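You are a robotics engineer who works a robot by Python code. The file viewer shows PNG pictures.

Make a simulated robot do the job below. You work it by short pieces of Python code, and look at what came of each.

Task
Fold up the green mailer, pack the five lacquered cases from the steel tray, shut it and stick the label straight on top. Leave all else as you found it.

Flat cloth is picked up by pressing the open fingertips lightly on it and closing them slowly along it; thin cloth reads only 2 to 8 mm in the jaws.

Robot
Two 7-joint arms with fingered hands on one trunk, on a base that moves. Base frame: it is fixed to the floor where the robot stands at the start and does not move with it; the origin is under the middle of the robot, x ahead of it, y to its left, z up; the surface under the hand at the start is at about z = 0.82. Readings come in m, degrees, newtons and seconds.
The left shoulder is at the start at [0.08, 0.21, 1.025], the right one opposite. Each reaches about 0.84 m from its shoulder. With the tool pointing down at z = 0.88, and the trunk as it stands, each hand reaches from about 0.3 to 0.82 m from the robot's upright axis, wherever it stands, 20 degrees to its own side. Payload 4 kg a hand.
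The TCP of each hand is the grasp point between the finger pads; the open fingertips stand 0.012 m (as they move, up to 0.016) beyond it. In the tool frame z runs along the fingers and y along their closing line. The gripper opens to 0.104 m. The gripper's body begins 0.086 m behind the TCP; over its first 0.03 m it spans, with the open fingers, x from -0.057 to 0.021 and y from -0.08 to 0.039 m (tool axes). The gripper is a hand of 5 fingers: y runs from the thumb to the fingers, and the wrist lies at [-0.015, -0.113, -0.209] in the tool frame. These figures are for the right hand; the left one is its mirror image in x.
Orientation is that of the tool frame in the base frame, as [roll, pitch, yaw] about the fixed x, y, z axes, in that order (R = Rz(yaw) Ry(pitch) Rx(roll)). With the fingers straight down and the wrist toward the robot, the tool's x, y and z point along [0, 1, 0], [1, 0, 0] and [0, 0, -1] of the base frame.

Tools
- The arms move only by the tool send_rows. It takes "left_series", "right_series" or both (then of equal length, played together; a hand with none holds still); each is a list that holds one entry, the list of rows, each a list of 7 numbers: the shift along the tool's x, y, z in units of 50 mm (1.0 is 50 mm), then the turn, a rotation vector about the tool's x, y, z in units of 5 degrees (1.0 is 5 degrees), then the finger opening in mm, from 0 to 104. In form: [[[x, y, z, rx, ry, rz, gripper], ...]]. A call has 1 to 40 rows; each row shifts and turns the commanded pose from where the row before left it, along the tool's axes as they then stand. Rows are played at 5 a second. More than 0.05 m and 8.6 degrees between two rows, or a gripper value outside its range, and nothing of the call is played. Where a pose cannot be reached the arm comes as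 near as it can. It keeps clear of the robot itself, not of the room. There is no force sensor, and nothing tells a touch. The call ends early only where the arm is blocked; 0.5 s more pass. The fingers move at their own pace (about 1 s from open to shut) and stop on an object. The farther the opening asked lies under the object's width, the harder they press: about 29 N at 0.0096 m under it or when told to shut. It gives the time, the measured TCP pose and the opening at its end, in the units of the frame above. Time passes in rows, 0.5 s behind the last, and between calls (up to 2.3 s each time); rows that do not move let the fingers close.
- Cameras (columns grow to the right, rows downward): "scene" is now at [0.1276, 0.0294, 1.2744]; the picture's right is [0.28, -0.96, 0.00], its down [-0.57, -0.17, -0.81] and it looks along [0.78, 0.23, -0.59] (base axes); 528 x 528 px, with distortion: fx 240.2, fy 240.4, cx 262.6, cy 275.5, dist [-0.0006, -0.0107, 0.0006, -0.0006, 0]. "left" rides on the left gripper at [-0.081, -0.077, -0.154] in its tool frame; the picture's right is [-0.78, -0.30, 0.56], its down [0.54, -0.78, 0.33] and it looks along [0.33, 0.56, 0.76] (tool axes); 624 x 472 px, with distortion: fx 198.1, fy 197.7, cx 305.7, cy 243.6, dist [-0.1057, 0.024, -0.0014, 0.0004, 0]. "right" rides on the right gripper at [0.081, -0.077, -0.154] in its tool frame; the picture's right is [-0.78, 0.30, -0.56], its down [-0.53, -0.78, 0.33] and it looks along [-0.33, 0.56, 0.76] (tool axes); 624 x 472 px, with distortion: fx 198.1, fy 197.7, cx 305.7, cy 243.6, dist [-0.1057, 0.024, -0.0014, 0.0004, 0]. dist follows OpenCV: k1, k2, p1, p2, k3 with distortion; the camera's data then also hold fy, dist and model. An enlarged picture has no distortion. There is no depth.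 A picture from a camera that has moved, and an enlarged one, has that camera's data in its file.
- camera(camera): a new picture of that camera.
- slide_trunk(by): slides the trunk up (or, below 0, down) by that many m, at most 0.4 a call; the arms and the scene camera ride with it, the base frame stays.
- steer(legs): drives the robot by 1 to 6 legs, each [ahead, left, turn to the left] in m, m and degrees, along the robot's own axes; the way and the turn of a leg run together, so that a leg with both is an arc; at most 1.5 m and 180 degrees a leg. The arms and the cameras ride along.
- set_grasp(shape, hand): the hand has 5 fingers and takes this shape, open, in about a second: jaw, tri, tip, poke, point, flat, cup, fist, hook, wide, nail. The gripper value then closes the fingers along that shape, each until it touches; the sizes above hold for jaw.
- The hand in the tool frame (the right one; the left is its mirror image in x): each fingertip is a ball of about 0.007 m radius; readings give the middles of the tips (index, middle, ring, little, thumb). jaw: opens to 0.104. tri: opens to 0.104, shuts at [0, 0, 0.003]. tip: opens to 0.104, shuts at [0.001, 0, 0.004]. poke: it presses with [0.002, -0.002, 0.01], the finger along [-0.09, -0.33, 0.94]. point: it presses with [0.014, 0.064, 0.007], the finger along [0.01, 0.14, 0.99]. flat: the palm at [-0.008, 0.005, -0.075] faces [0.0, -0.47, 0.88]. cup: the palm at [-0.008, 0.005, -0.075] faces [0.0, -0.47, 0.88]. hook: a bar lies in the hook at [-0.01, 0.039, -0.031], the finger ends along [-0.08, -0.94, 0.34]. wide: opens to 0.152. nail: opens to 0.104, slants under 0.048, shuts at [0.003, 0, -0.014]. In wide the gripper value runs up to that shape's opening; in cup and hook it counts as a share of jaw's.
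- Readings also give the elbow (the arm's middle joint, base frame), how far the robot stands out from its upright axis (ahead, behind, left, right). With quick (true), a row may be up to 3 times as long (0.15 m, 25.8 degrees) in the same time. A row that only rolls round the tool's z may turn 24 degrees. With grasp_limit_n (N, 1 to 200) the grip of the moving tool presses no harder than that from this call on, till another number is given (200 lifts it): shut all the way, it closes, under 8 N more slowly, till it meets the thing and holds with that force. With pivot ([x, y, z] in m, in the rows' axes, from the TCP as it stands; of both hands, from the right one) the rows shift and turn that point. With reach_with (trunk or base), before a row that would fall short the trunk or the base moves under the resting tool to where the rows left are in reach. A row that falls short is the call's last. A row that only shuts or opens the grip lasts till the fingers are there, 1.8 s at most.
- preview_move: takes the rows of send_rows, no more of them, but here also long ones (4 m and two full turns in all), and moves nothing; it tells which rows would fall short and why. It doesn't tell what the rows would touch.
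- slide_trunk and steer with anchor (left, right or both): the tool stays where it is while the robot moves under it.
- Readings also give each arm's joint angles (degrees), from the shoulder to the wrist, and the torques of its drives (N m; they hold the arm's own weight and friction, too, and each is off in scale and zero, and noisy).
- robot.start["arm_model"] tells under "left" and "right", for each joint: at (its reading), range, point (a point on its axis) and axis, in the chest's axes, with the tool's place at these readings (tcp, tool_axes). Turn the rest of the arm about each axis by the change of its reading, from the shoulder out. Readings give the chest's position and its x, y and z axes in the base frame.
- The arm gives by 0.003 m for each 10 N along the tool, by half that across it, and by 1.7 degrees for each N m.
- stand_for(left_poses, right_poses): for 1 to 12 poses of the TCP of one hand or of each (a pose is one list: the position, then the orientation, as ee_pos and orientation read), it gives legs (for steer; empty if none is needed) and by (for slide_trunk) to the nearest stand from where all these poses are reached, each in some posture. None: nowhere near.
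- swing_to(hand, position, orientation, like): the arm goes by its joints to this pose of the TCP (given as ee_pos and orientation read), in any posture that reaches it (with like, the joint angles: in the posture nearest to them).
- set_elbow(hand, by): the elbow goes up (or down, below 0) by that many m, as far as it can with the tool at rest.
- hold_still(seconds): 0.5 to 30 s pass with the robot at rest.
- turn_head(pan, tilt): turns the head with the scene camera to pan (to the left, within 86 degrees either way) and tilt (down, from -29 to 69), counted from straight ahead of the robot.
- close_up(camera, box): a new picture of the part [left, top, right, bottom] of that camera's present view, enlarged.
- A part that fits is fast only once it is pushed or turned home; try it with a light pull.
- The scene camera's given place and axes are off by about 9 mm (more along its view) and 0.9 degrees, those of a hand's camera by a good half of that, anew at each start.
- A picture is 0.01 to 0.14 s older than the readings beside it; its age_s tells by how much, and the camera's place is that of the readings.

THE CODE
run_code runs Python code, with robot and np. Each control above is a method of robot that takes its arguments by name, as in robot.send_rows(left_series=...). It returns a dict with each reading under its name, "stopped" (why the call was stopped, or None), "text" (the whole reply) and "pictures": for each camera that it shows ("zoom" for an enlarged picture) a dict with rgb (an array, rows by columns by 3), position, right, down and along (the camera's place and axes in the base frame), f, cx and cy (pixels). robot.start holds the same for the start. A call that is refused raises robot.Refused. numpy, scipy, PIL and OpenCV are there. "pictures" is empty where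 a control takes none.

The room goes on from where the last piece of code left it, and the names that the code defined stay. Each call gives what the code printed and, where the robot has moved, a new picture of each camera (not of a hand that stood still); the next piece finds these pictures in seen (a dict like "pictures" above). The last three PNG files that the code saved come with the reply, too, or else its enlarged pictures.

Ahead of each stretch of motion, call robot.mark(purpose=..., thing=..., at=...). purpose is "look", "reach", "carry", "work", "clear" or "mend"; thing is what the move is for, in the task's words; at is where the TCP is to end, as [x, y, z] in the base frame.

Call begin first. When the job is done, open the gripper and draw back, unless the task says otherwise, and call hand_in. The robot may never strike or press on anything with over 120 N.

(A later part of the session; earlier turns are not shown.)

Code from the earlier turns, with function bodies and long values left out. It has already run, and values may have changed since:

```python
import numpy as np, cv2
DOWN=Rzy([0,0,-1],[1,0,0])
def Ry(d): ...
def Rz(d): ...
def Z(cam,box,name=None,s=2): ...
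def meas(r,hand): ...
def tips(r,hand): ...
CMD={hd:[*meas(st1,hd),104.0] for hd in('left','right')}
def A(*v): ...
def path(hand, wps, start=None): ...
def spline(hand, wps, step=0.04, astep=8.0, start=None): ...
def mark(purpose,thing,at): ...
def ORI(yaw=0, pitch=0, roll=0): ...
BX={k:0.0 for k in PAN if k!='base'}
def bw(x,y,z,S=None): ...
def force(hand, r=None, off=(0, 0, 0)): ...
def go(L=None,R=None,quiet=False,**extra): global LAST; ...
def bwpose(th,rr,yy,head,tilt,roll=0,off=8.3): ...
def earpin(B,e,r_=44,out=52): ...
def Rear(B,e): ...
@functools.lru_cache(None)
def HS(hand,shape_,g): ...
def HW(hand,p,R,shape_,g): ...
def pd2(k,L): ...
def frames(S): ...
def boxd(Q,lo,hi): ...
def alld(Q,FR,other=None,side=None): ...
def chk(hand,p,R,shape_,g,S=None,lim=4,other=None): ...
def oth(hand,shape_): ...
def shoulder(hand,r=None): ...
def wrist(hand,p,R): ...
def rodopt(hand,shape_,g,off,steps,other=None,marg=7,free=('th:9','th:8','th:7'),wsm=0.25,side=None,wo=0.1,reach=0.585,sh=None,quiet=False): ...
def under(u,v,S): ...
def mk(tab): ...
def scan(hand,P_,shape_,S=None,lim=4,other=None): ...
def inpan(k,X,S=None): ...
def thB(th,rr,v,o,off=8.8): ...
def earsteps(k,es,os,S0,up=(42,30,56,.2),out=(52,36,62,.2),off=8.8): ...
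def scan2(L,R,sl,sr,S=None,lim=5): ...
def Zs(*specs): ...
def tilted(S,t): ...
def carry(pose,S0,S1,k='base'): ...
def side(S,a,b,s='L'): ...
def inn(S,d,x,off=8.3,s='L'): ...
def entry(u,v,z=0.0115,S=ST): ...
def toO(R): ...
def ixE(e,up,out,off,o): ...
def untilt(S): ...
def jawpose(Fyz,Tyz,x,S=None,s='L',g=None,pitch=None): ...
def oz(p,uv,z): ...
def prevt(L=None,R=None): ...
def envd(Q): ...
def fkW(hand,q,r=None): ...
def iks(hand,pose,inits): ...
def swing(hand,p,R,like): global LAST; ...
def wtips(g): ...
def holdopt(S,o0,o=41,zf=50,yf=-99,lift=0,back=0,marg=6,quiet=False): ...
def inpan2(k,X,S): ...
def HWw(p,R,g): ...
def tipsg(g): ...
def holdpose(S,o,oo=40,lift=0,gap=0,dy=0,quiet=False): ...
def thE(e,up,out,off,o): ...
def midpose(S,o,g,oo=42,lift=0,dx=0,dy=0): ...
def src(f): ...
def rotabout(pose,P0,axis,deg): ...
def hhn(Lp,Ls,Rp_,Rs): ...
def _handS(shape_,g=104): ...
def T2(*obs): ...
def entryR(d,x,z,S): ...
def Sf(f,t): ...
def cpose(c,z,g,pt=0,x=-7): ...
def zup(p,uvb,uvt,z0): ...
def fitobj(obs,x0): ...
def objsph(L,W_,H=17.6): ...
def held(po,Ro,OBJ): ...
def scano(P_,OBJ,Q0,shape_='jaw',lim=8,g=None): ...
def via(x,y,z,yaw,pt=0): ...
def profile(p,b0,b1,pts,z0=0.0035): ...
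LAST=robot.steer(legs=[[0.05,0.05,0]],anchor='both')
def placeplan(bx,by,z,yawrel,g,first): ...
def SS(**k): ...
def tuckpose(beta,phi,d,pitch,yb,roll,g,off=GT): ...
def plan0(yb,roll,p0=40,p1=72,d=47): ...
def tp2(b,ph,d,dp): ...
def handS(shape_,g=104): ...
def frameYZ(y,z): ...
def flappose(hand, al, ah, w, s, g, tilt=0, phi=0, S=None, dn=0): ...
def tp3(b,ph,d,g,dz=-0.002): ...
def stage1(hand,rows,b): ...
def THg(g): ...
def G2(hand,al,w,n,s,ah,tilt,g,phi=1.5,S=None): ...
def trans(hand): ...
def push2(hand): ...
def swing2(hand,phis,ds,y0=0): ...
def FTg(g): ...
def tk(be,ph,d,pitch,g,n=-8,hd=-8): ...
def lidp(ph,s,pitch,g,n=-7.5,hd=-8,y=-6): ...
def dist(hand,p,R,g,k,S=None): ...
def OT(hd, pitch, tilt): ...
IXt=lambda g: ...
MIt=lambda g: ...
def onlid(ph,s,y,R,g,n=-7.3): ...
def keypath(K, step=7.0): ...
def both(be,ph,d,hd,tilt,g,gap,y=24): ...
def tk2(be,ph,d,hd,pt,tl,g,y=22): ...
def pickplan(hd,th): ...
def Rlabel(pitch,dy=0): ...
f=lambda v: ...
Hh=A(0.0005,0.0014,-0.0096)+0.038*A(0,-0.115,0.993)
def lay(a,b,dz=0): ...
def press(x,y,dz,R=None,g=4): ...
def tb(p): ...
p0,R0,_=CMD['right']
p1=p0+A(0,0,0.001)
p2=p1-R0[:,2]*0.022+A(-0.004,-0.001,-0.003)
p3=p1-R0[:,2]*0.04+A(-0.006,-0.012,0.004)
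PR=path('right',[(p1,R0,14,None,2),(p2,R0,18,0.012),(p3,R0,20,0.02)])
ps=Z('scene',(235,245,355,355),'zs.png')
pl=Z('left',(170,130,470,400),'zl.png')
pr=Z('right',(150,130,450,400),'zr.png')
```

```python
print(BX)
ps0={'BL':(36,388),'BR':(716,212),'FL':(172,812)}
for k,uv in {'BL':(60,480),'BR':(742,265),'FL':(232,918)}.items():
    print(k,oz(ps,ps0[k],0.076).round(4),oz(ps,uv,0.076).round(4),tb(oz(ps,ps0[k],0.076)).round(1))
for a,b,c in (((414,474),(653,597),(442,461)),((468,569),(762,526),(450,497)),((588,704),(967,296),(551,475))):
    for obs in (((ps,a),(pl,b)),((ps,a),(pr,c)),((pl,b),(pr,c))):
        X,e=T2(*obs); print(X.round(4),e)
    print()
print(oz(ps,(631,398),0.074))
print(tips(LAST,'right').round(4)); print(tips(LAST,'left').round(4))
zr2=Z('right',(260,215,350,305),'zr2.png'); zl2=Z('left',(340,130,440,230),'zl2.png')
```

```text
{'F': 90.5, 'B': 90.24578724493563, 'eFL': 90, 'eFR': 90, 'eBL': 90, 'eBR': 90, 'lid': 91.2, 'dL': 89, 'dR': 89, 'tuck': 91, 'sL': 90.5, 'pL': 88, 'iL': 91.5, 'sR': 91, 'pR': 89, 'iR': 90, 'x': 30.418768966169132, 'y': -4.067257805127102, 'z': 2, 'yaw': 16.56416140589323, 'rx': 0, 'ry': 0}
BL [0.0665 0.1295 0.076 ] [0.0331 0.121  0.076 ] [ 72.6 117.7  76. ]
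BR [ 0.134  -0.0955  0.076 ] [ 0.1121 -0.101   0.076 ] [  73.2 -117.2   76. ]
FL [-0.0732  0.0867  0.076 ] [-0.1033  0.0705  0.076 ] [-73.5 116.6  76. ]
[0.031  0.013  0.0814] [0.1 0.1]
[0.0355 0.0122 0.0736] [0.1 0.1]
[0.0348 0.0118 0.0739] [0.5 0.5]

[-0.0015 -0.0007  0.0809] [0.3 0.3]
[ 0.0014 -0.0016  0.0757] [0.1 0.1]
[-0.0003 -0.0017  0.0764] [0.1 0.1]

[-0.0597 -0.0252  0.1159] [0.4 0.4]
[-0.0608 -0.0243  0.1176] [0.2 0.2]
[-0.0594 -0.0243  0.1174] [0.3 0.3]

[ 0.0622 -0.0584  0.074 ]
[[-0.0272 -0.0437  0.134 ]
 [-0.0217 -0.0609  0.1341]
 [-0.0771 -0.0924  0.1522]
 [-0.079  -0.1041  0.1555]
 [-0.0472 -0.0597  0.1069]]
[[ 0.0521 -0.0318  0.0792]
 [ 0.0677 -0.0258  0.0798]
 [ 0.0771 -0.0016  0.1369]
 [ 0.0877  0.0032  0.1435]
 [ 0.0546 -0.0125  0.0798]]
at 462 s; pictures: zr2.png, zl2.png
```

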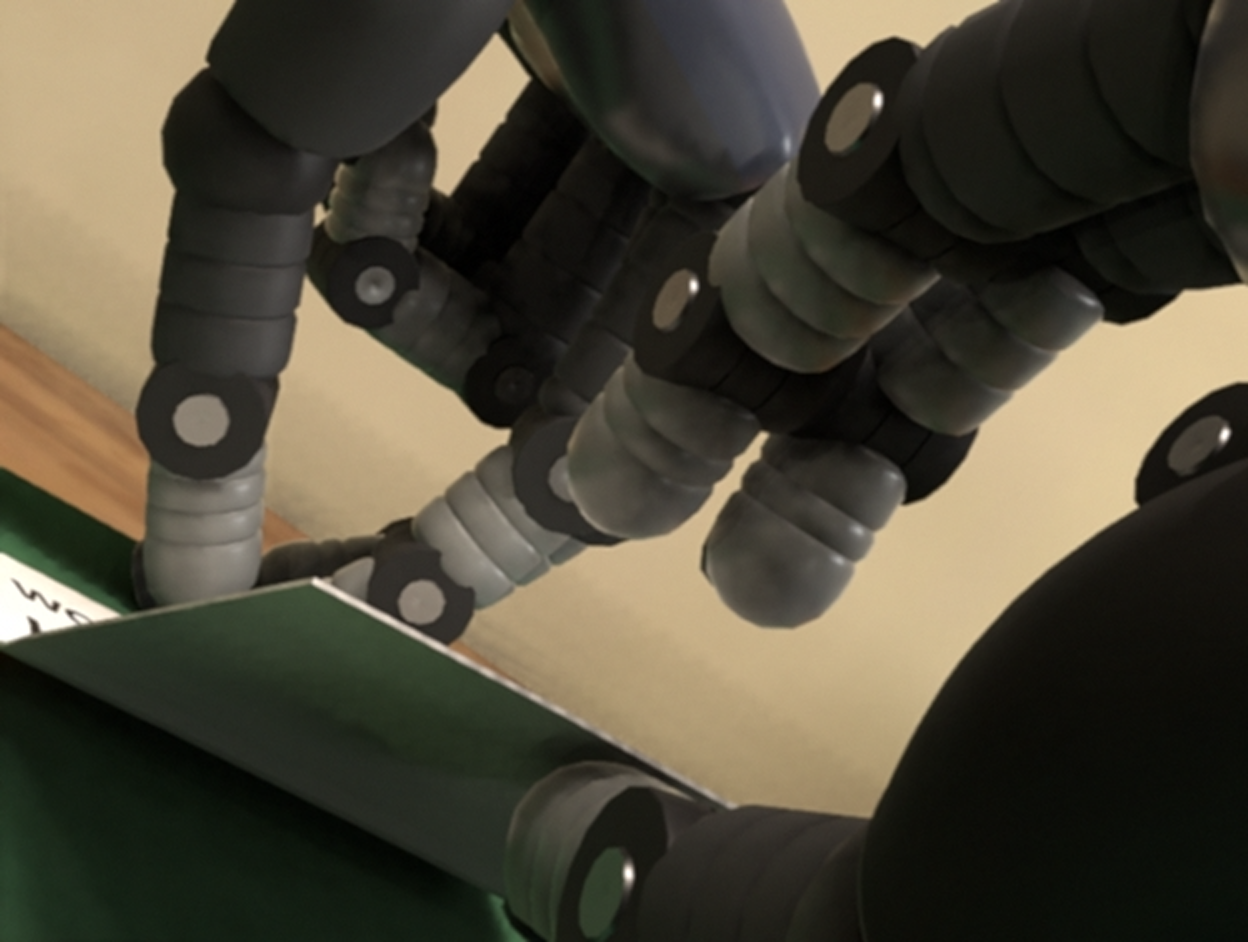

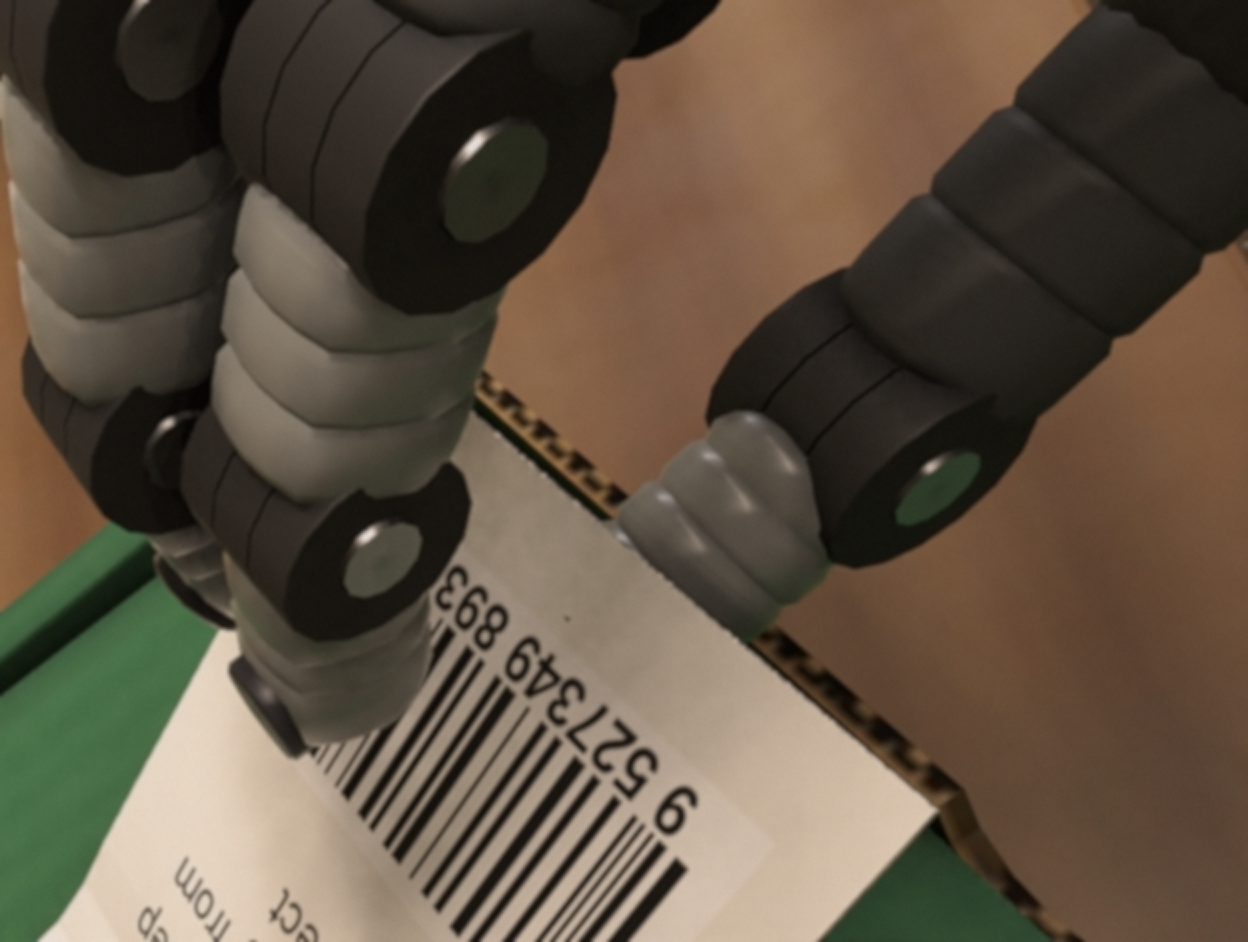

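```python
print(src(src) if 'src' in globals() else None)
print(Hh)
import linecache
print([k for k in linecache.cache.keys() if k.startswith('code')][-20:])
BXold=dict(BX)
obs={'BL':((60,480),(72.6,117.7)),'BR':((742,265),(73.2,-117.2)),'FL':((232,918),(-73.5,116.6))}
Pw=np.array([oz(ps,v[0],0.076)[:2] for v in obs.values()]); Pb=np.array([v[1] for v in obs.values()])/1000
def fit2(Pb,Pw):
    a=Pb-Pb.mean(0); b=Pw-Pw.mean(0); th=np.arctan2((a[:,0]*b[:,1]-a[:,1]*b[:,0]).sum(),(a*b).sum())
    Rm=np.array([[np.cos(th),-np.sin(th)],[np.sin(th),np.cos(th)]]); t=Pw.mean(0)-Rm@Pb.mean(0)
    return t*1000,np.degrees(th),((Pb@Rm.T+t-Pw)*1000).round(1)
t,th,e=fit2(Pb,Pw); print(t,th,e)
BX.update(x=t[0],y=t[1],yaw=th)
for X in (A(0.035,0.012,0.0737),oz(ps,(414,474),0.074),oz(ps,(631,398),0.074),A(0.0005,-0.0017,0.076),A(-0.060,-0.0243,0.1174)): print(tb(X).round(1))
print(np.array([tb(p) for p in tips(LAST,'left')]).round(1)); print(np.array([tb(p) for p in tips(LAST,'right')]).round(1))
```

```text
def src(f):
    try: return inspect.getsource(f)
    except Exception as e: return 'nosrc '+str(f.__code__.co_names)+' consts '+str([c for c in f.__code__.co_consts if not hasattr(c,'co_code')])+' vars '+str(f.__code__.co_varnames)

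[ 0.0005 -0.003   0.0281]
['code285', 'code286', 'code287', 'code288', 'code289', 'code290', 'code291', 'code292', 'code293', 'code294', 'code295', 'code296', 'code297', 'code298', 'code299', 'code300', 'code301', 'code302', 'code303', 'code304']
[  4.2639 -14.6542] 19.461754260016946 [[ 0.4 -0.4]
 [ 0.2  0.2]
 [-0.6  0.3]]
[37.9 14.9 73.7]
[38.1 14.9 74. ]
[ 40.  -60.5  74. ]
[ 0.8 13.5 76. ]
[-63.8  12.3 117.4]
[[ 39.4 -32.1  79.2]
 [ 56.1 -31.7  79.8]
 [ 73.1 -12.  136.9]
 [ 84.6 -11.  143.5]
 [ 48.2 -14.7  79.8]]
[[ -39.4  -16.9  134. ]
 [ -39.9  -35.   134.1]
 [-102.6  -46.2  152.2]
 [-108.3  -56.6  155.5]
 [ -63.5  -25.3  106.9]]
at 462 s; pictures: none, as the robot has not moved
```

```python
print(LAST['right_fingertips'],LAST['right_finger_gap'])
T0=tips(LAST,'right')[4]; th20=np.array(LAST['right_fingertips'][4])
def thT(g): 
    a=A(-0.0011,-0.0068,0.0016); return a+(th20-a)*g/20
def thp(Tw,pitch,g,dy=0):
    R=Rz(HEAD+dy)@Ry(-pitch)@DOWN; return (Tw-R@thT(g)+OFFR,R,g)
HEAD=float(f(CMD['right'][1][:,2])); OFFR=CMD['right'][0]-meas(LAST,'right')[0]; print(HEAD,OFFR)
dyb=BX['yaw']-1.6-HEAD; print(dyb)
lab_head=f(A(0.035,0.012,0)-A(-0.060,-0.0243,0)); print(lab_head)
PR=[thp(T0,54,13,1),thp(T0,57,7,2.2),thp(T0,60,1.2,3.4),thp(T0,61,1.2,4),thp(T0,62,1.2,4.5)]
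Tb=tb(T0)/1000
for k,(dx,dz,pt) in enumerate([(0.001,0.004,63),(0.002,0.008,65),(0.003,0.012,67),(0.004,0.016,69),(0.005,0.020,71),(0.006,0.024,73),(0.007,0.028,75)]):
    PR.append(thp(bw(Tb[0]+dx,Tb[1],Tb[2]+dz),pt,1.2,4.5))
print(prevt(None,PR)); scan2(None,PR,'tri','tri',lim=8)
print(robot.start['arm_model']['right'])
zl3=Z('left',(330,190,420,290),'zl3.png')
```

```text
[[0.0094, 0.0169, 0.0039], [-0.0087, 0.0175, 0.0045], [-0.0248, -0.0066, -0.055], [-0.0357, -0.0071, -0.0608], [-0.0009, -0.0189, 0.0024]] 0.0216
14.96 [ 0.0012  0.0002 -0.0005]
2.9017542600169435
20.91
every row is in reach
{'at': [-26.25, 72.1, 3.34, 73.22, -18.64, -109.4, 12.31], 'range': [[-107.0, 107.0], [-66.0, 124.0], [-147.0, 147.0], [2.0, 147.0], [-164.0, 164.0], [-115.0, 115.0], [-172.0, 172.0]], 'point': [[0.0769, -0.2116, 0.07], [0.0771, -0.2115, 0.0], [0.1539, -0.1736, -0.0274], [0.3274, -0.0867, -0.1103], [0.3639, -0.0751, -0.02], [0.4724, -0.0342, 0.1478], [0.5148, -0.0342, 0.0921]], 'axis': [[0.0029, 0.0014, -1.0], [0.4423, -0.8969, 0.0], [0.8543, 0.4213, -0.3043], [0.4256, -0.9032, -0.0555], [0.5322, 0.2002, 0.8226], [0.1694, -0.9772, 0.1282], [0.6057, 0.0006, -0.7957]], 'slides': [False, False, False, False, False, False, False], 'tcp': [0.5869, -0.0191, -0.0609], 'tool_axes': [[0.0002, 1.0, 0.0009], [1.0, -0.0002, 0.0048], [0.0048, 0.0009, -1.0]]}
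at 462 s; pictures: scene, zl3.png
```

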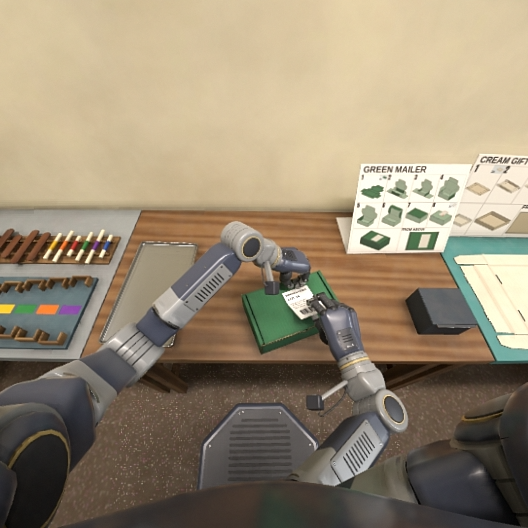

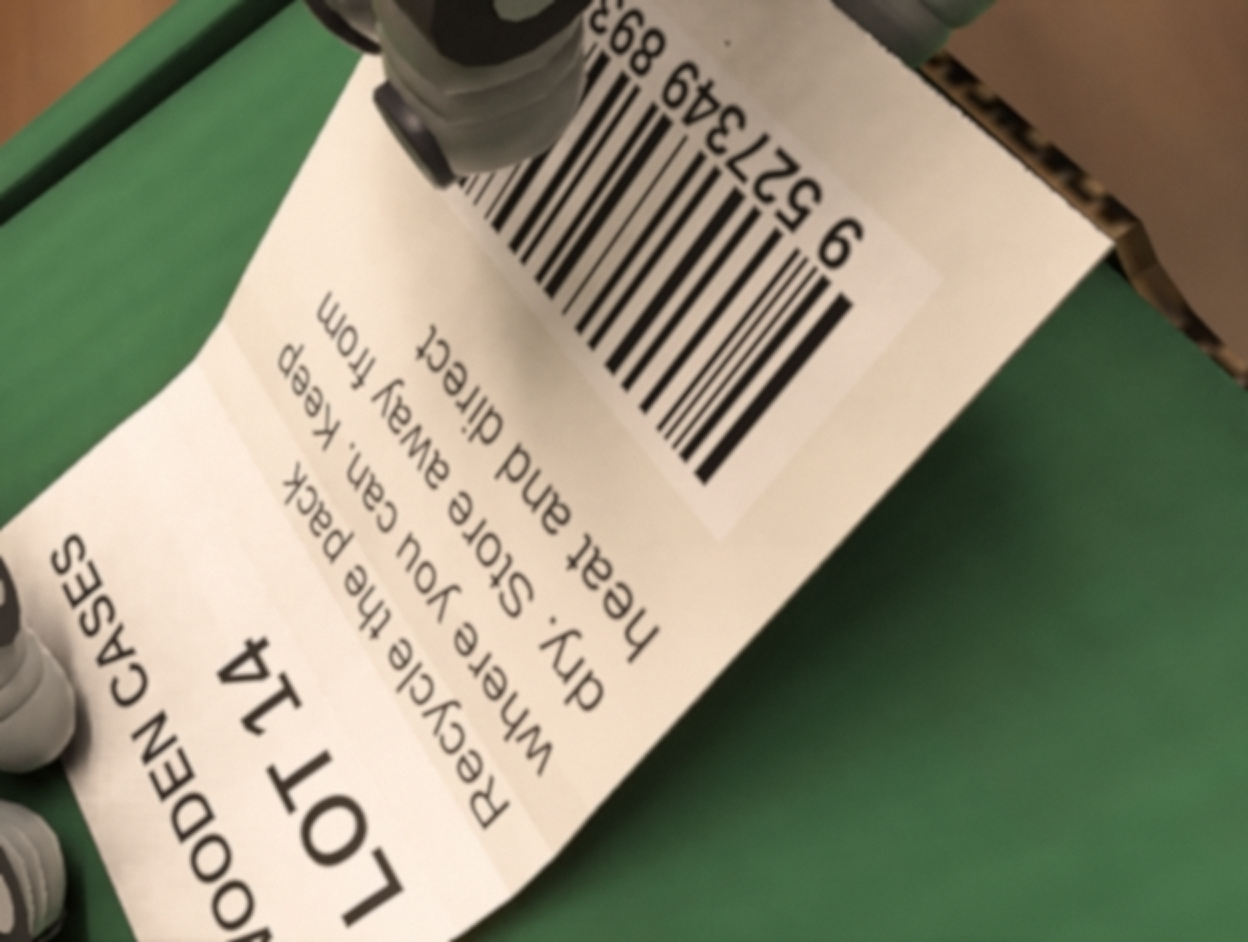

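```python
PR=[thp(T0,55,17,2.2),thp(T0,58,11,4.2),thp(T0,60.5,5,4.3),thp(T0,62,1.0,4.3),thp(T0,62,1.0,4.3)]
for k,(dx,dz,pt) in enumerate([(0.001,0.003,63),(0.002,0.007,65),(0.003,0.011,67),(0.004,0.015,69),(0.005,0.019,71),(0.006,0.023,73),(0.007,0.027,75)]):
    PR.append(thp(bw(Tb[0]+dx,Tb[1],Tb[2]+dz),pt,1.0,4.3))
print(prevt(None,PR))
mark('mend','label',PR[-1][0])
r=go(None,PR,grasp_limit_n=5)
print(force('left'),force('right'),LAST['right_fingertips'])
ps=Z('scene',(235,245,355,355),'zs.png'); pl=Z('left',(220,90,470,340),'zl.png'); pr=Z('right',(180,180,400,380),'zr.png')
```

```text
every row is in reach
right p [-0.0396 -0.0543  0.1418] err mm [-0.2  1.7  0.8] rot [0.2 0.3 0.1] gap 0.006 q [  72.  -45.  -14.  102.  105.  -90. -124.] tq [0.66, -3.19, 0.44, 5.52, 0.92, -0.68, -0.11]
[ -0.4   3.5 -10. ] [ 0.5 -0.8 -1.3] [[0.0083, 0.0087, 0.003], [-0.0087, 0.0077, 0.003], [-0.0257, -0.0047, -0.0638], [-0.0363, -0.0059, -0.0692], [0.0004, -0.0052, 0.0011]]
at 465 s; pictures: scene, right, left, zs.png, zl.png, zr.png
```

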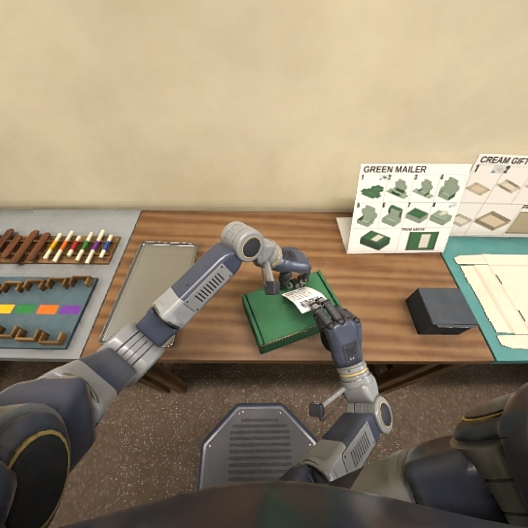

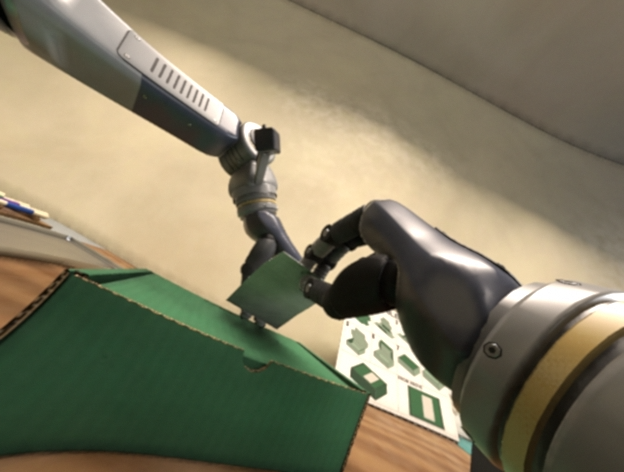

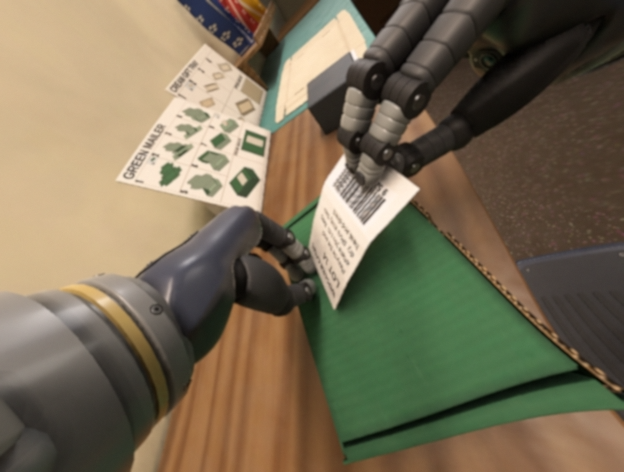

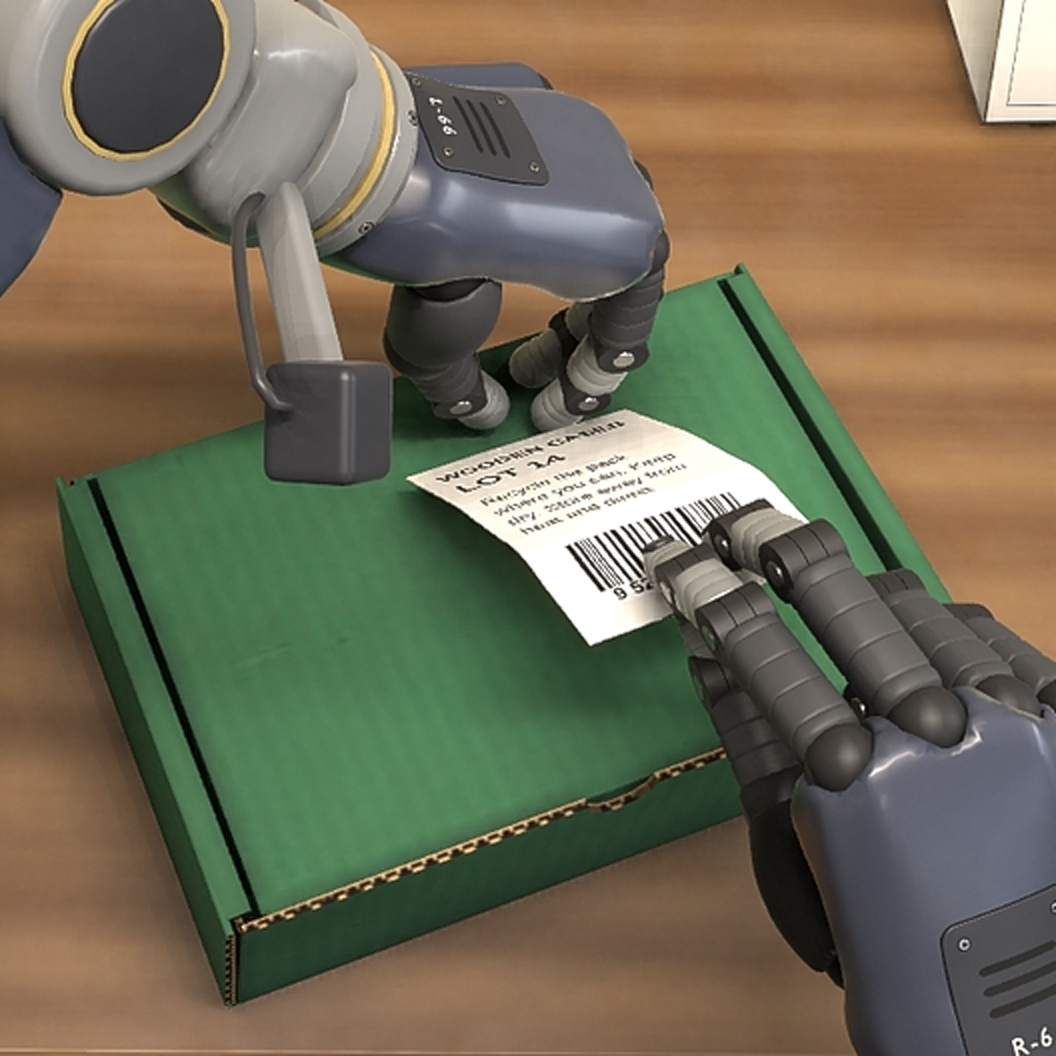

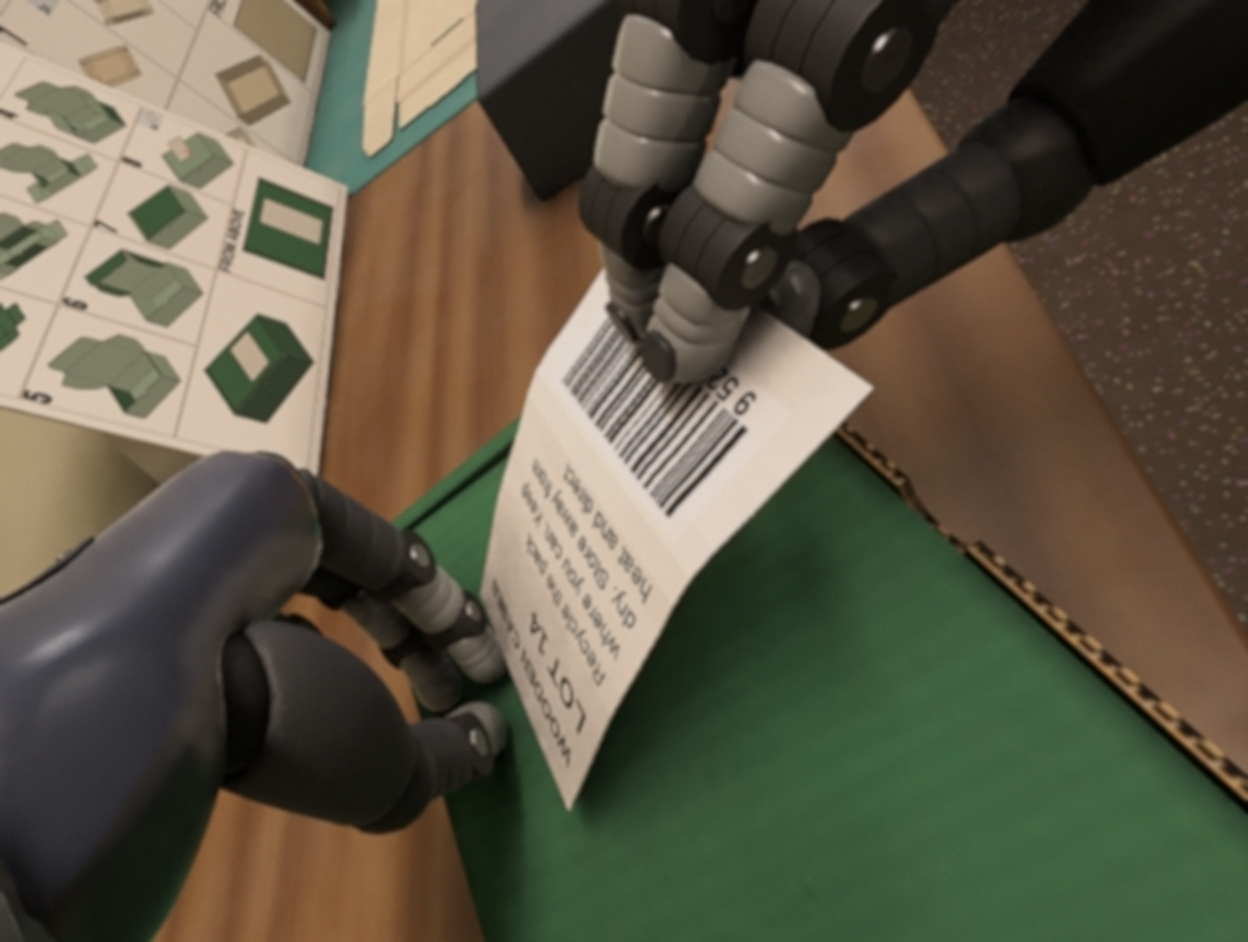

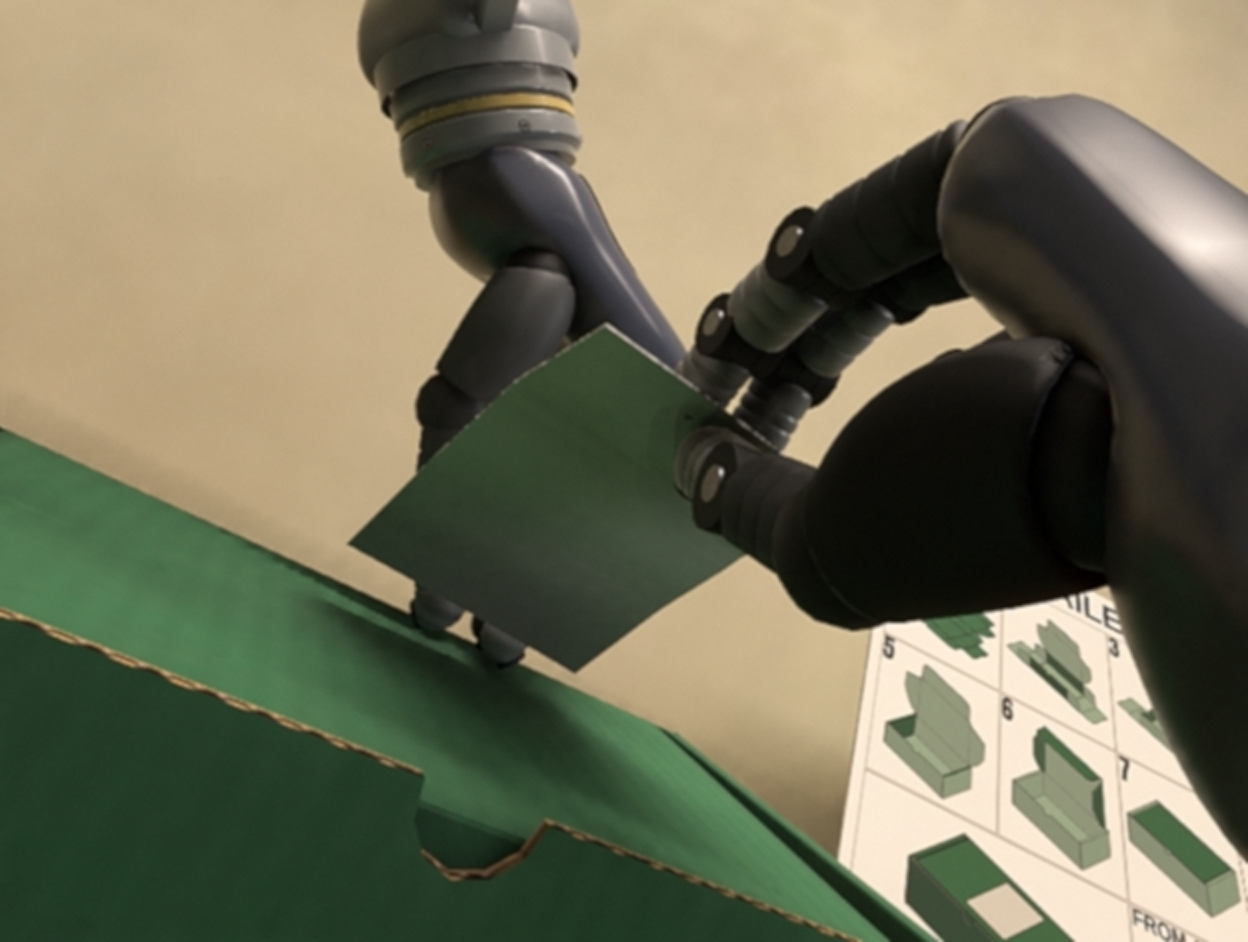

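```python
Cn={'FL':((406,478),(569,809),(349,543)),'NL':((588,646),(874,387),(604,324)),'HL':((517,549),(692,577),(513,381))}
LC={}
for k,(a,b,c) in Cn.items():
    X,e=T2((ps,a),(pl,b),(pr,c)); LC[k]=X; print(k,tb(X).round(1),e,tb(T2((ps,a),(pr,c))[0]).round(1),tb(T2((pl,b),(pr,c))[0]).round(1))
X,e=T2((ps,(628,409)),(pr,(577,672))); LC['FR']=X; print('FR',tb(X).round(1),e)
X,e=T2((ps,(756,466)),(pl,(540,363))); print('HR',tb(X).round(1),e)
FLs=T2((ps,Cn['FL'][0]),(pr,Cn['FL'][2]))[0]
for v in (LC['HL']-LC['NL'],LC['FL']-LC['HL'],FLs-LC['FR'],LC['FL']-LC['NL']): print(np.linalg.norm(v).round(4),(f(v)-BX['yaw']).round(1),np.degrees(np.arcsin(v[2]/np.linalg.norm(v))).round(1))
print(np.array([tb(p) for p in tips(LAST,'right')]).round(1)); print(np.array([tb(p) for p in tips(LAST,'left')]).round(1))
for k,uv in {'BL':(57,479),'BR':(742,264),'FL':(231,917)}.items(): print(k,tb(oz(ps,uv,0.076)).round(1))
```

```text
FL [30.  21.5 87.7] [0.6 0.9 0.6] [30.8 21.7 87.4] [29.4 21.5 87.7]
NL [-61.2  15.6 149.5] [0.3 0.7 0.6] [-61.2  15.8 149.2] [-60.9  15.5 149.7]
HL [-25.4  17.2 137.2] [0.9 1.3 1.1] [-24.2  17.3 136.7] [-26.2  17.3 136.9]
FR [ 32.6 -54.1  82.2] [0.5 0.5]
HR [-25.  -55.1 136.7] [1.5 1.5]
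0.0379 2.6 -19.0
0.0745 4.4 -41.7
0.076 91.3 3.9
0.1104 3.7 -34.1
[[ -49.4  -14.6  149.5]
 [ -49.7  -31.6  148.4]
 [-117.4  -48.5  153.9]
 [-123.   -59.1  154.1]
 [ -54.9  -22.4  136.5]]
[[ 38.3 -32.2  81.4]
 [ 56.6 -33.8  81.5]
 [ 73.5 -14.  138.5]
 [ 85.1 -13.  145.1]
 [ 48.4 -13.5  81.1]]
BL [ 72.9 118.6  76. ]
BR [  73.1 -117.7   76. ]
FL [-72.8 115.9  76. ]
at 465 s; pictures: none, as the robot has not moved
```

```python
pm,Rm=meas(LAST,'right')
yl=FLs-LC['FR']; yl/=np.linalg.norm(yl); xl=LC['HL']-LC['NL']; xl-=yl*(xl@yl); xl/=np.linalg.norm(xl)
RL=Rm.T@np.c_[xl,yl,np.cross(xl,yl)]; Hh=Rm.T@(LC['NL']-0.0382*yl+0.0382*xl-pm); print(RL.round(3),Hh.round(4))
YC=-0.021
def lay(a,b,dz=0,g=1.0,dx=0):
    R=Rz(BX['yaw'])@Ry(b)@RL.T; Hw=bw(0.058+dx-0.0764*np.cos(np.radians(a)),YC,0.0735+dz+0.0764*np.sin(np.radians(a))-0.0012*(1-a/42))
    return (Hw-R@Hh+A(0.0007,-0.0008,0),R,g)
print(toO(lay(41.5,19)[1]),toO(Rm),tb(lay(41.5,19,0.004)[0]).round(1),tb(pm).round(1),toO(lay(0,42)[1]))
Rp=ORI(BX['yaw']-90,4,0)
wl=lay(0,42); Tw=wl[0]+wl[1]@A(0.0004,-0.0052,0.0011); print('thumb',tb(Tw).round(1))
HEAD=BX['yaw']-2.5; OFFR=A(0,0,0)
for xL in (0.0,0.006,0.012):
    Lp=press(xL,-0.022,0.0)
    print(xL,hhn(Lp,'tri',wl,'tri'),[hhn(Lp,'tri',thp(bw(x,-0.021,z),pt,12),'tri') for x,z,pt in [(-0.047,0.088,45),(-0.052,0.084,30),(-0.057,0.082,15),(-0.06,0.082,5)]])
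for x,z,pt in [(-0.047,0.088,45),(-0.052,0.084,30),(-0.057,0.082,15),(-0.06,0.082,5)]:
    w=thp(bw(x,-0.021,z),pt,12); print(chk('right',w[0],w[1],'tri',12,lim=8))
print(LAST['time'])
```

```text
[[ 0.044  0.998 -0.052]
 [-0.067  0.055  0.996]
 [ 0.997 -0.041  0.07 ]] [0.002  0.0009 0.0312]
(np.float64(18.0266527334708), np.float64(74.97214156104218), np.float64(-3.6457639080718383)) (np.float64(19.353907717578586), np.float64(74.8), np.float64(0.30000000000000676)) [-29.2 -22.7 135.5] [-54.6 -22.8 141.8] (np.float64(19.567346575567004), np.float64(51.92285546728707), np.float64(-3.9162734929741756))
thumb [-45.4 -22.7  86.2]
0.0 14 Lf0:6 Rf1:9 ['9 Lf0:5 Rf1:9', '5 Lth:2 Rf0:3', '-1 Lth:3 Rf0:3', '-6 Lpalm:0 Rf1:0']
0.006 20 Lf0:6 Rf1:9 ['14 Lf0:5 Rf1:9', '10 Lth:2 Rf0:3', '4 Lth:3 Rf0:3', '-1 Lpalm:1 Rf0:0']
0.012 26 Lf0:6 Rf1:9 ['20 Lf0:5 Rf1:9', '15 Lth:2 Rf0:3', '9 Lth:3 Rf0:3', '5 Lpalm:1 Rf0:0']

th:9-lid 6
th:9-lid 4
th:9-lid 4
465.0
at 465 s; pictures: none, as the robot has not moved
```

```python
cL=CMD['left']
PL=spline('left',[(cL[0]+A(0.003,0.002,0.018),cL[1],4),press(0.047,0.015,0.036),press(0.036,0.042,0.036)],step=0.022)
cR=CMD['right']; w1=lay(41.5,19,0.004)
PR=[tuple(cR)]*2+path('right',[(w1[0],w1[1],1.0,0.009)])
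print(len(PL),len(PR),prevt(PL,PR)); scan2(PL,PR,'tri','tri',lim=4)
mark('mend','label',w1[0])
r=go(PL,PR); print(LAST['right_fingertips'])
ps=Z('scene',(235,245,355,355),'zs.png'); pl=Z('left',(270,110,500,340),'zl.png'); pr=Z('right',(180,180,400,380),'zr.png')
```

```text
5 5 every row is in reach
left p [0.0239 0.039  0.1177] err mm [-0.8  1.4  1.4] rot [-0.3 -0.2 -0.4] gap 0.0049 q [ 19.  31. -51. 100.  46. -81. -26.] tq [0.13, 8.41, 1.46, 3.59, 0.28, 0.78, 0.05]
right p [-0.0172 -0.0454  0.1359] err mm [-1.5  0.4  0.4] rot [ 0.1  0.  -0.2] gap 0.0045 q [  74.  -44.  -19.  100.  103.  -86. -130.] tq [0.74, -3.07, 0.21, 5.56, 0.89, -0.65, 0.02]
[[0.0086, 0.0079, 0.0035], [-0.0084, 0.0065, 0.0034], [-0.0257, -0.0047, -0.0638], [-0.0363, -0.0059, -0.0692], [0.0012, -0.0041, 0.0026]]
at 467 s; pictures: scene, right, left, zs.png, zl.png, zr.png
```

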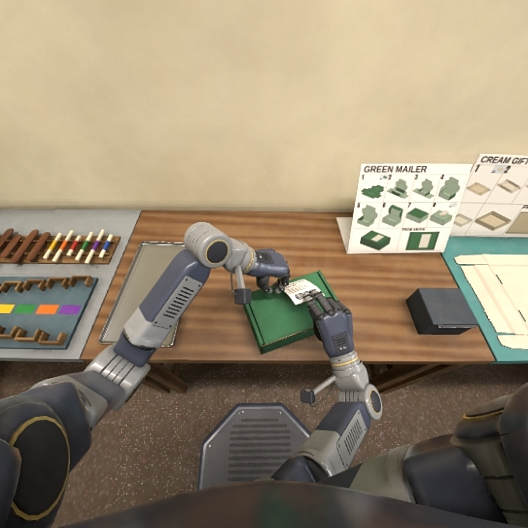

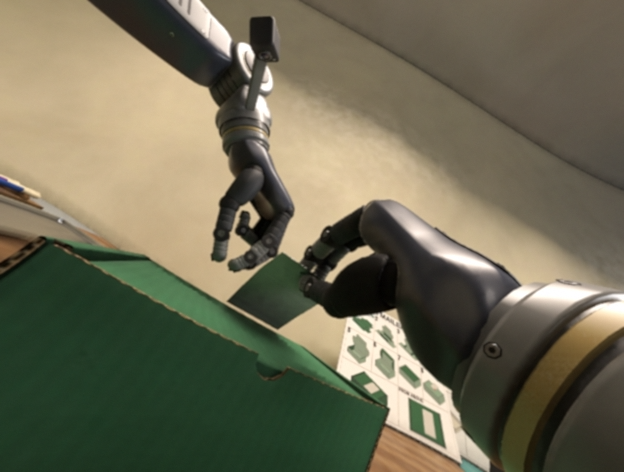

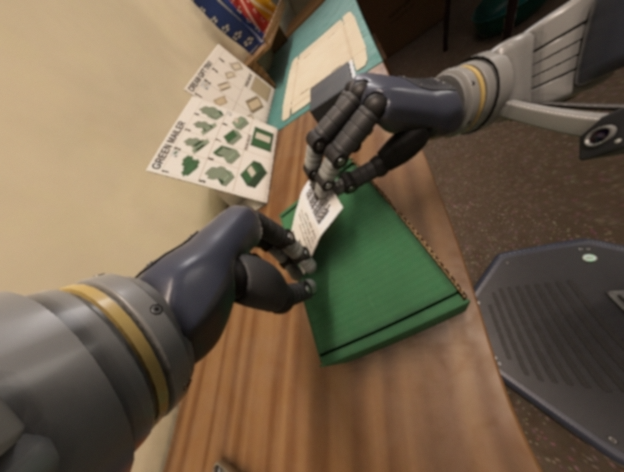

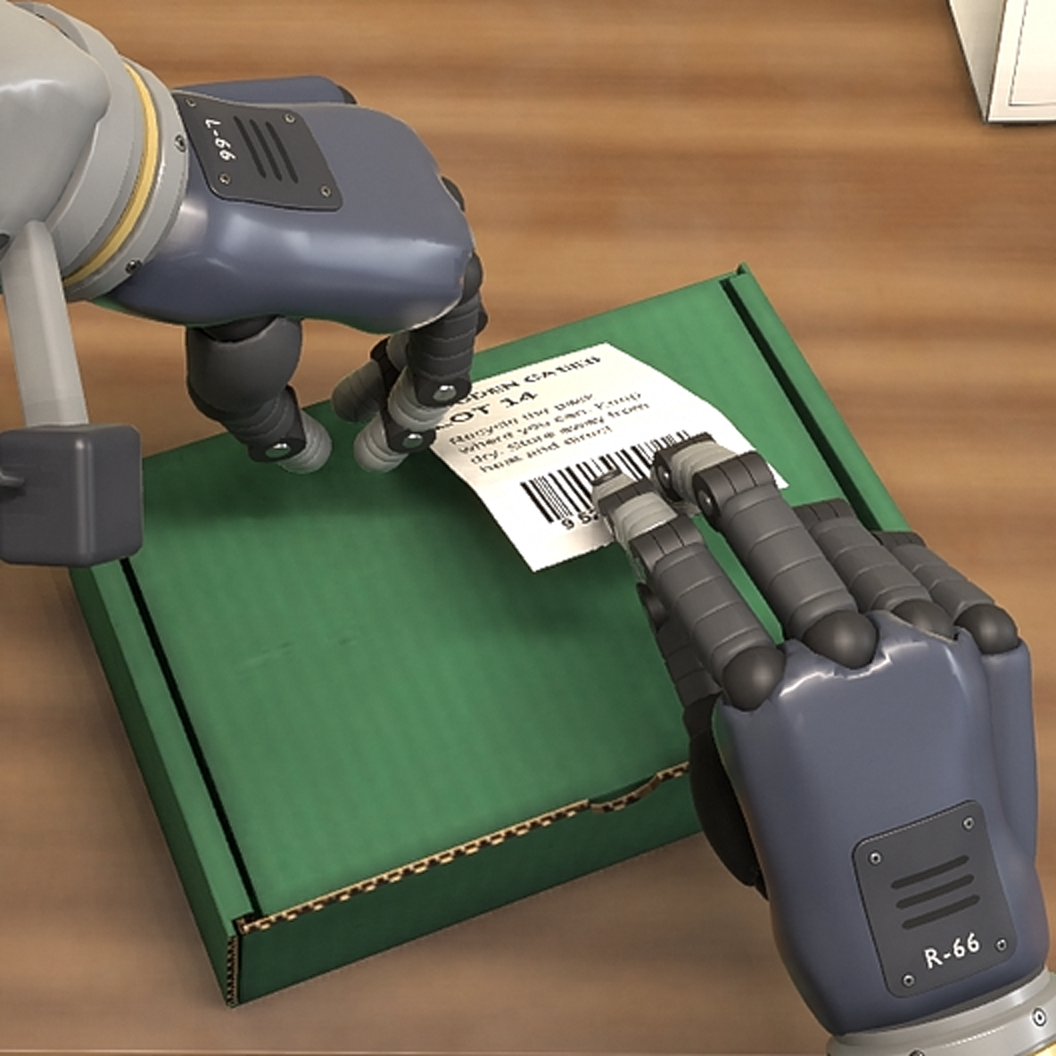

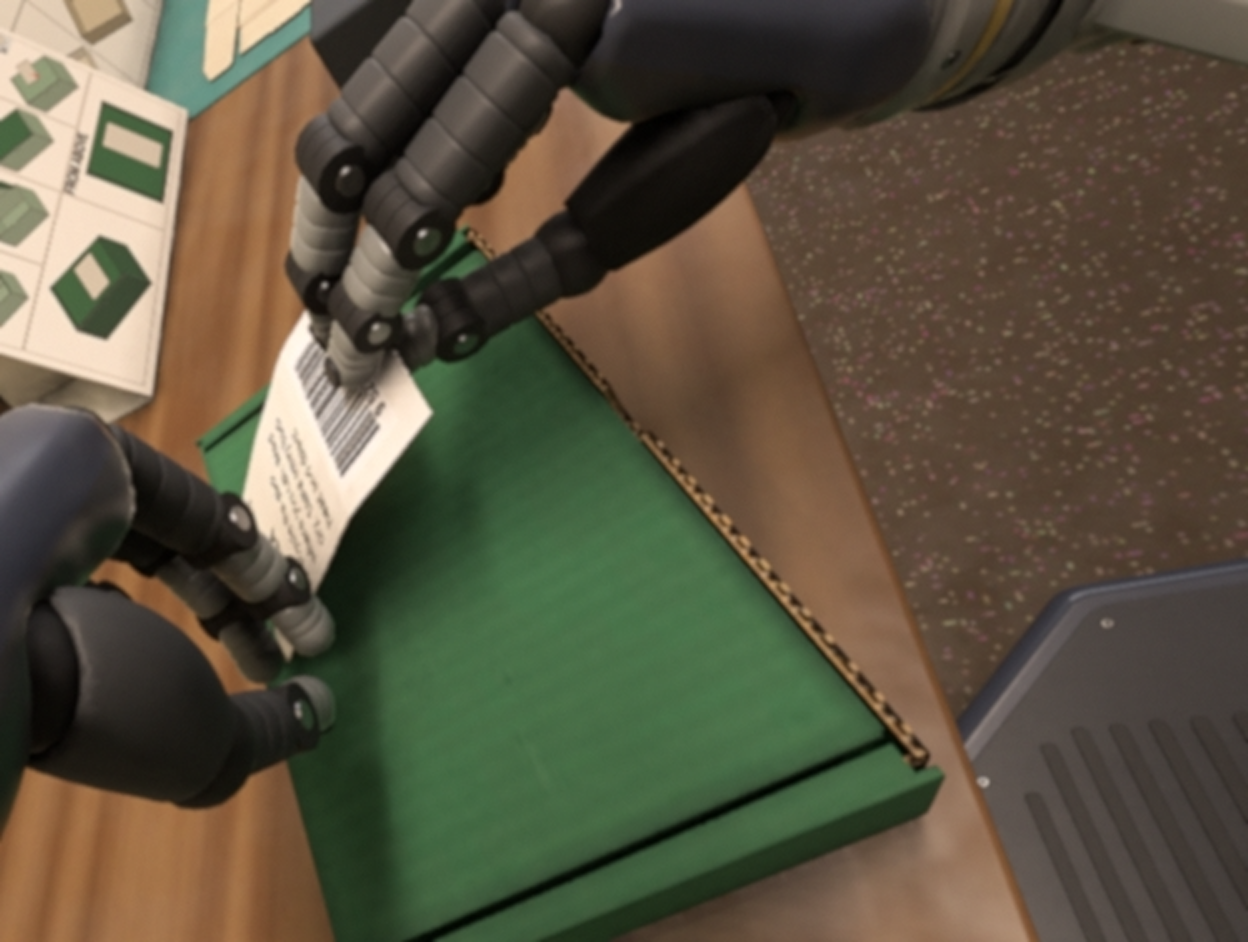

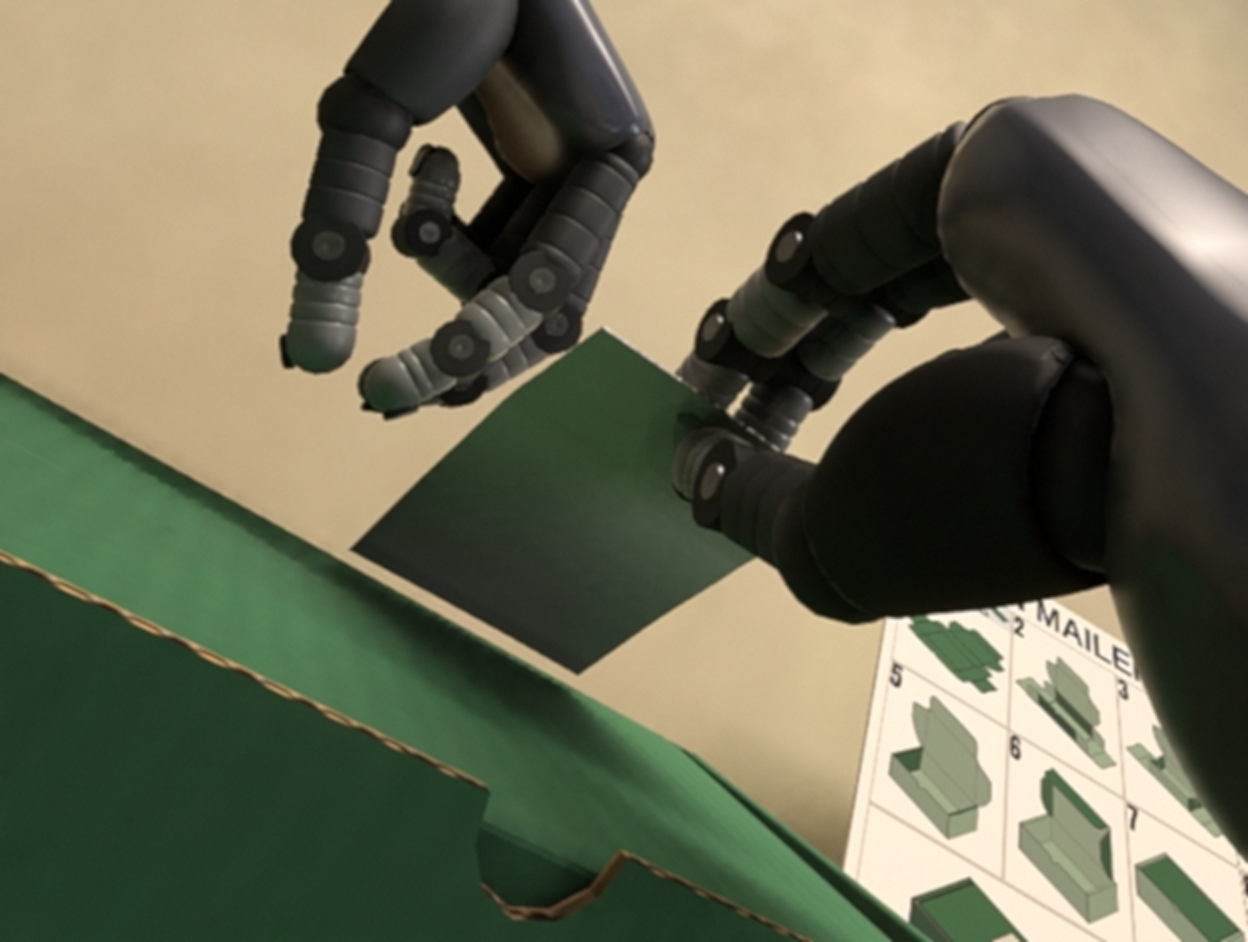

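```python
NL,e=T2((ps,(533,572)),(pl,(433,413)),(pr,(603,328))); print('NL',tb(NL).round(1),e)
FR,e=T2((ps,(608,344)),(pr,(579,674))); print('FR',tb(FR).round(1),e)
NR=oz(ps,(789,487),NL[2]); print('NR',tb(NR).round(1),np.linalg.norm(NR-NL))
for z in (0.076,0.078,0.08): print(z,tb(oz(pr,(351,549),z)).round(1),tb(oz(pr,(579,674),z)).round(1))
a=oz(ps,(473,372),FR[2]); print('far edge',f(a-FR)-90-BX['yaw'],'near edge',f(NL-NR)-90-BX['yaw'],'right side',f(FR-NR)-BX['yaw'])
bl=oz(ps,(91,479),0.073); br=oz(ps,(720,279),0.073); fl=oz(ps,(258,912),0.069); print(tb(bl).round(1),tb(br).round(1),tb(fl).round(1),f(bl-br)-90-BX['yaw'],f(bl-fl)-BX['yaw'])
```

```text
NL [-33.4  16.9 139.2] [0.7 0.8 0.4]
FR [ 59.7 -60.8  76.6] [0.3 0.3]
NR [-33.2 -59.4 139.2] 0.07629635403754918
0.076 [62.3 14.9 76. ] [ 67.  -64.1  76. ]
0.078 [36.5 19.8 78. ] [ 40.8 -51.1  78. ]
0.08 [10.8 24.6 80. ] [ 14.5 -38.   80. ]
far edge -6.321754260016945 near edge 0.10824573998304743 right side -0.8917542600169455
[ 71.2 109.   73. ] [  72.1 -108.8   73. ] [-71.5 108.1  69. ] 0.2382457399830571 0.33824573998305496
at 467 s; pictures: none, as the robot has not moved
```

```python
PR=[lay(a,b,dz,dx=-0.0015) for a,b,dz in [(41.5,19,0.001),(36,21.5,0),(30,25,0),(24,29,0),(18,33,0),(12,36.5,0),(6,39.5,0),(0,42,0)]]
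cL=CMD['left']
PL=[tuple(cL)]*4+spline('left',[press(0.026,0.018,0.034),press(0.016,-0.012,0.022),press(0.012,-0.022,0.010)],step=0.018)
print(len(PL),prevt(PL,PR)); scan2(PL,PR,'tri','tri',lim=4)
mark('carry','label',PR[-1][0])
r=go(PL,PR); print(force('left'),force('right'))
ps=Z('scene',(235,245,355,355),'zs.png'); pl=Z('left',(220,130,470,380),'zl.png'); pr=Z('right',(200,180,370,330),'zr.png')
```

```text
9 every row is in reach
left p [ 0.0224 -0.0292  0.0917] err mm [-0.9  1.6  1.9] rot [-0.3 -0.2 -0.4] gap 0.0049 q [  7.  33. -52.  92.  41. -72. -19.] tq [0.16, 9.56, 1.78, 3.49, 0.2, 0.74, -0.03]
right p [-0.0327 -0.0501  0.0922] err mm [-2.4  0.9  1.2] rot [ 0.1 -0.3  0. ] gap 0.0044 q [  70.  -50.  -16.  112.   83.  -75. -120.] tq [0.99, -2.57, 0.08, 5.51, 1.21, -0.56, -0.05]
[ 0.2 -0.4 -1. ] [ 0.6 -1.1 -0.6]
at 470 s; pictures: scene, right, left, zs.png, zl.png, zr.png
```

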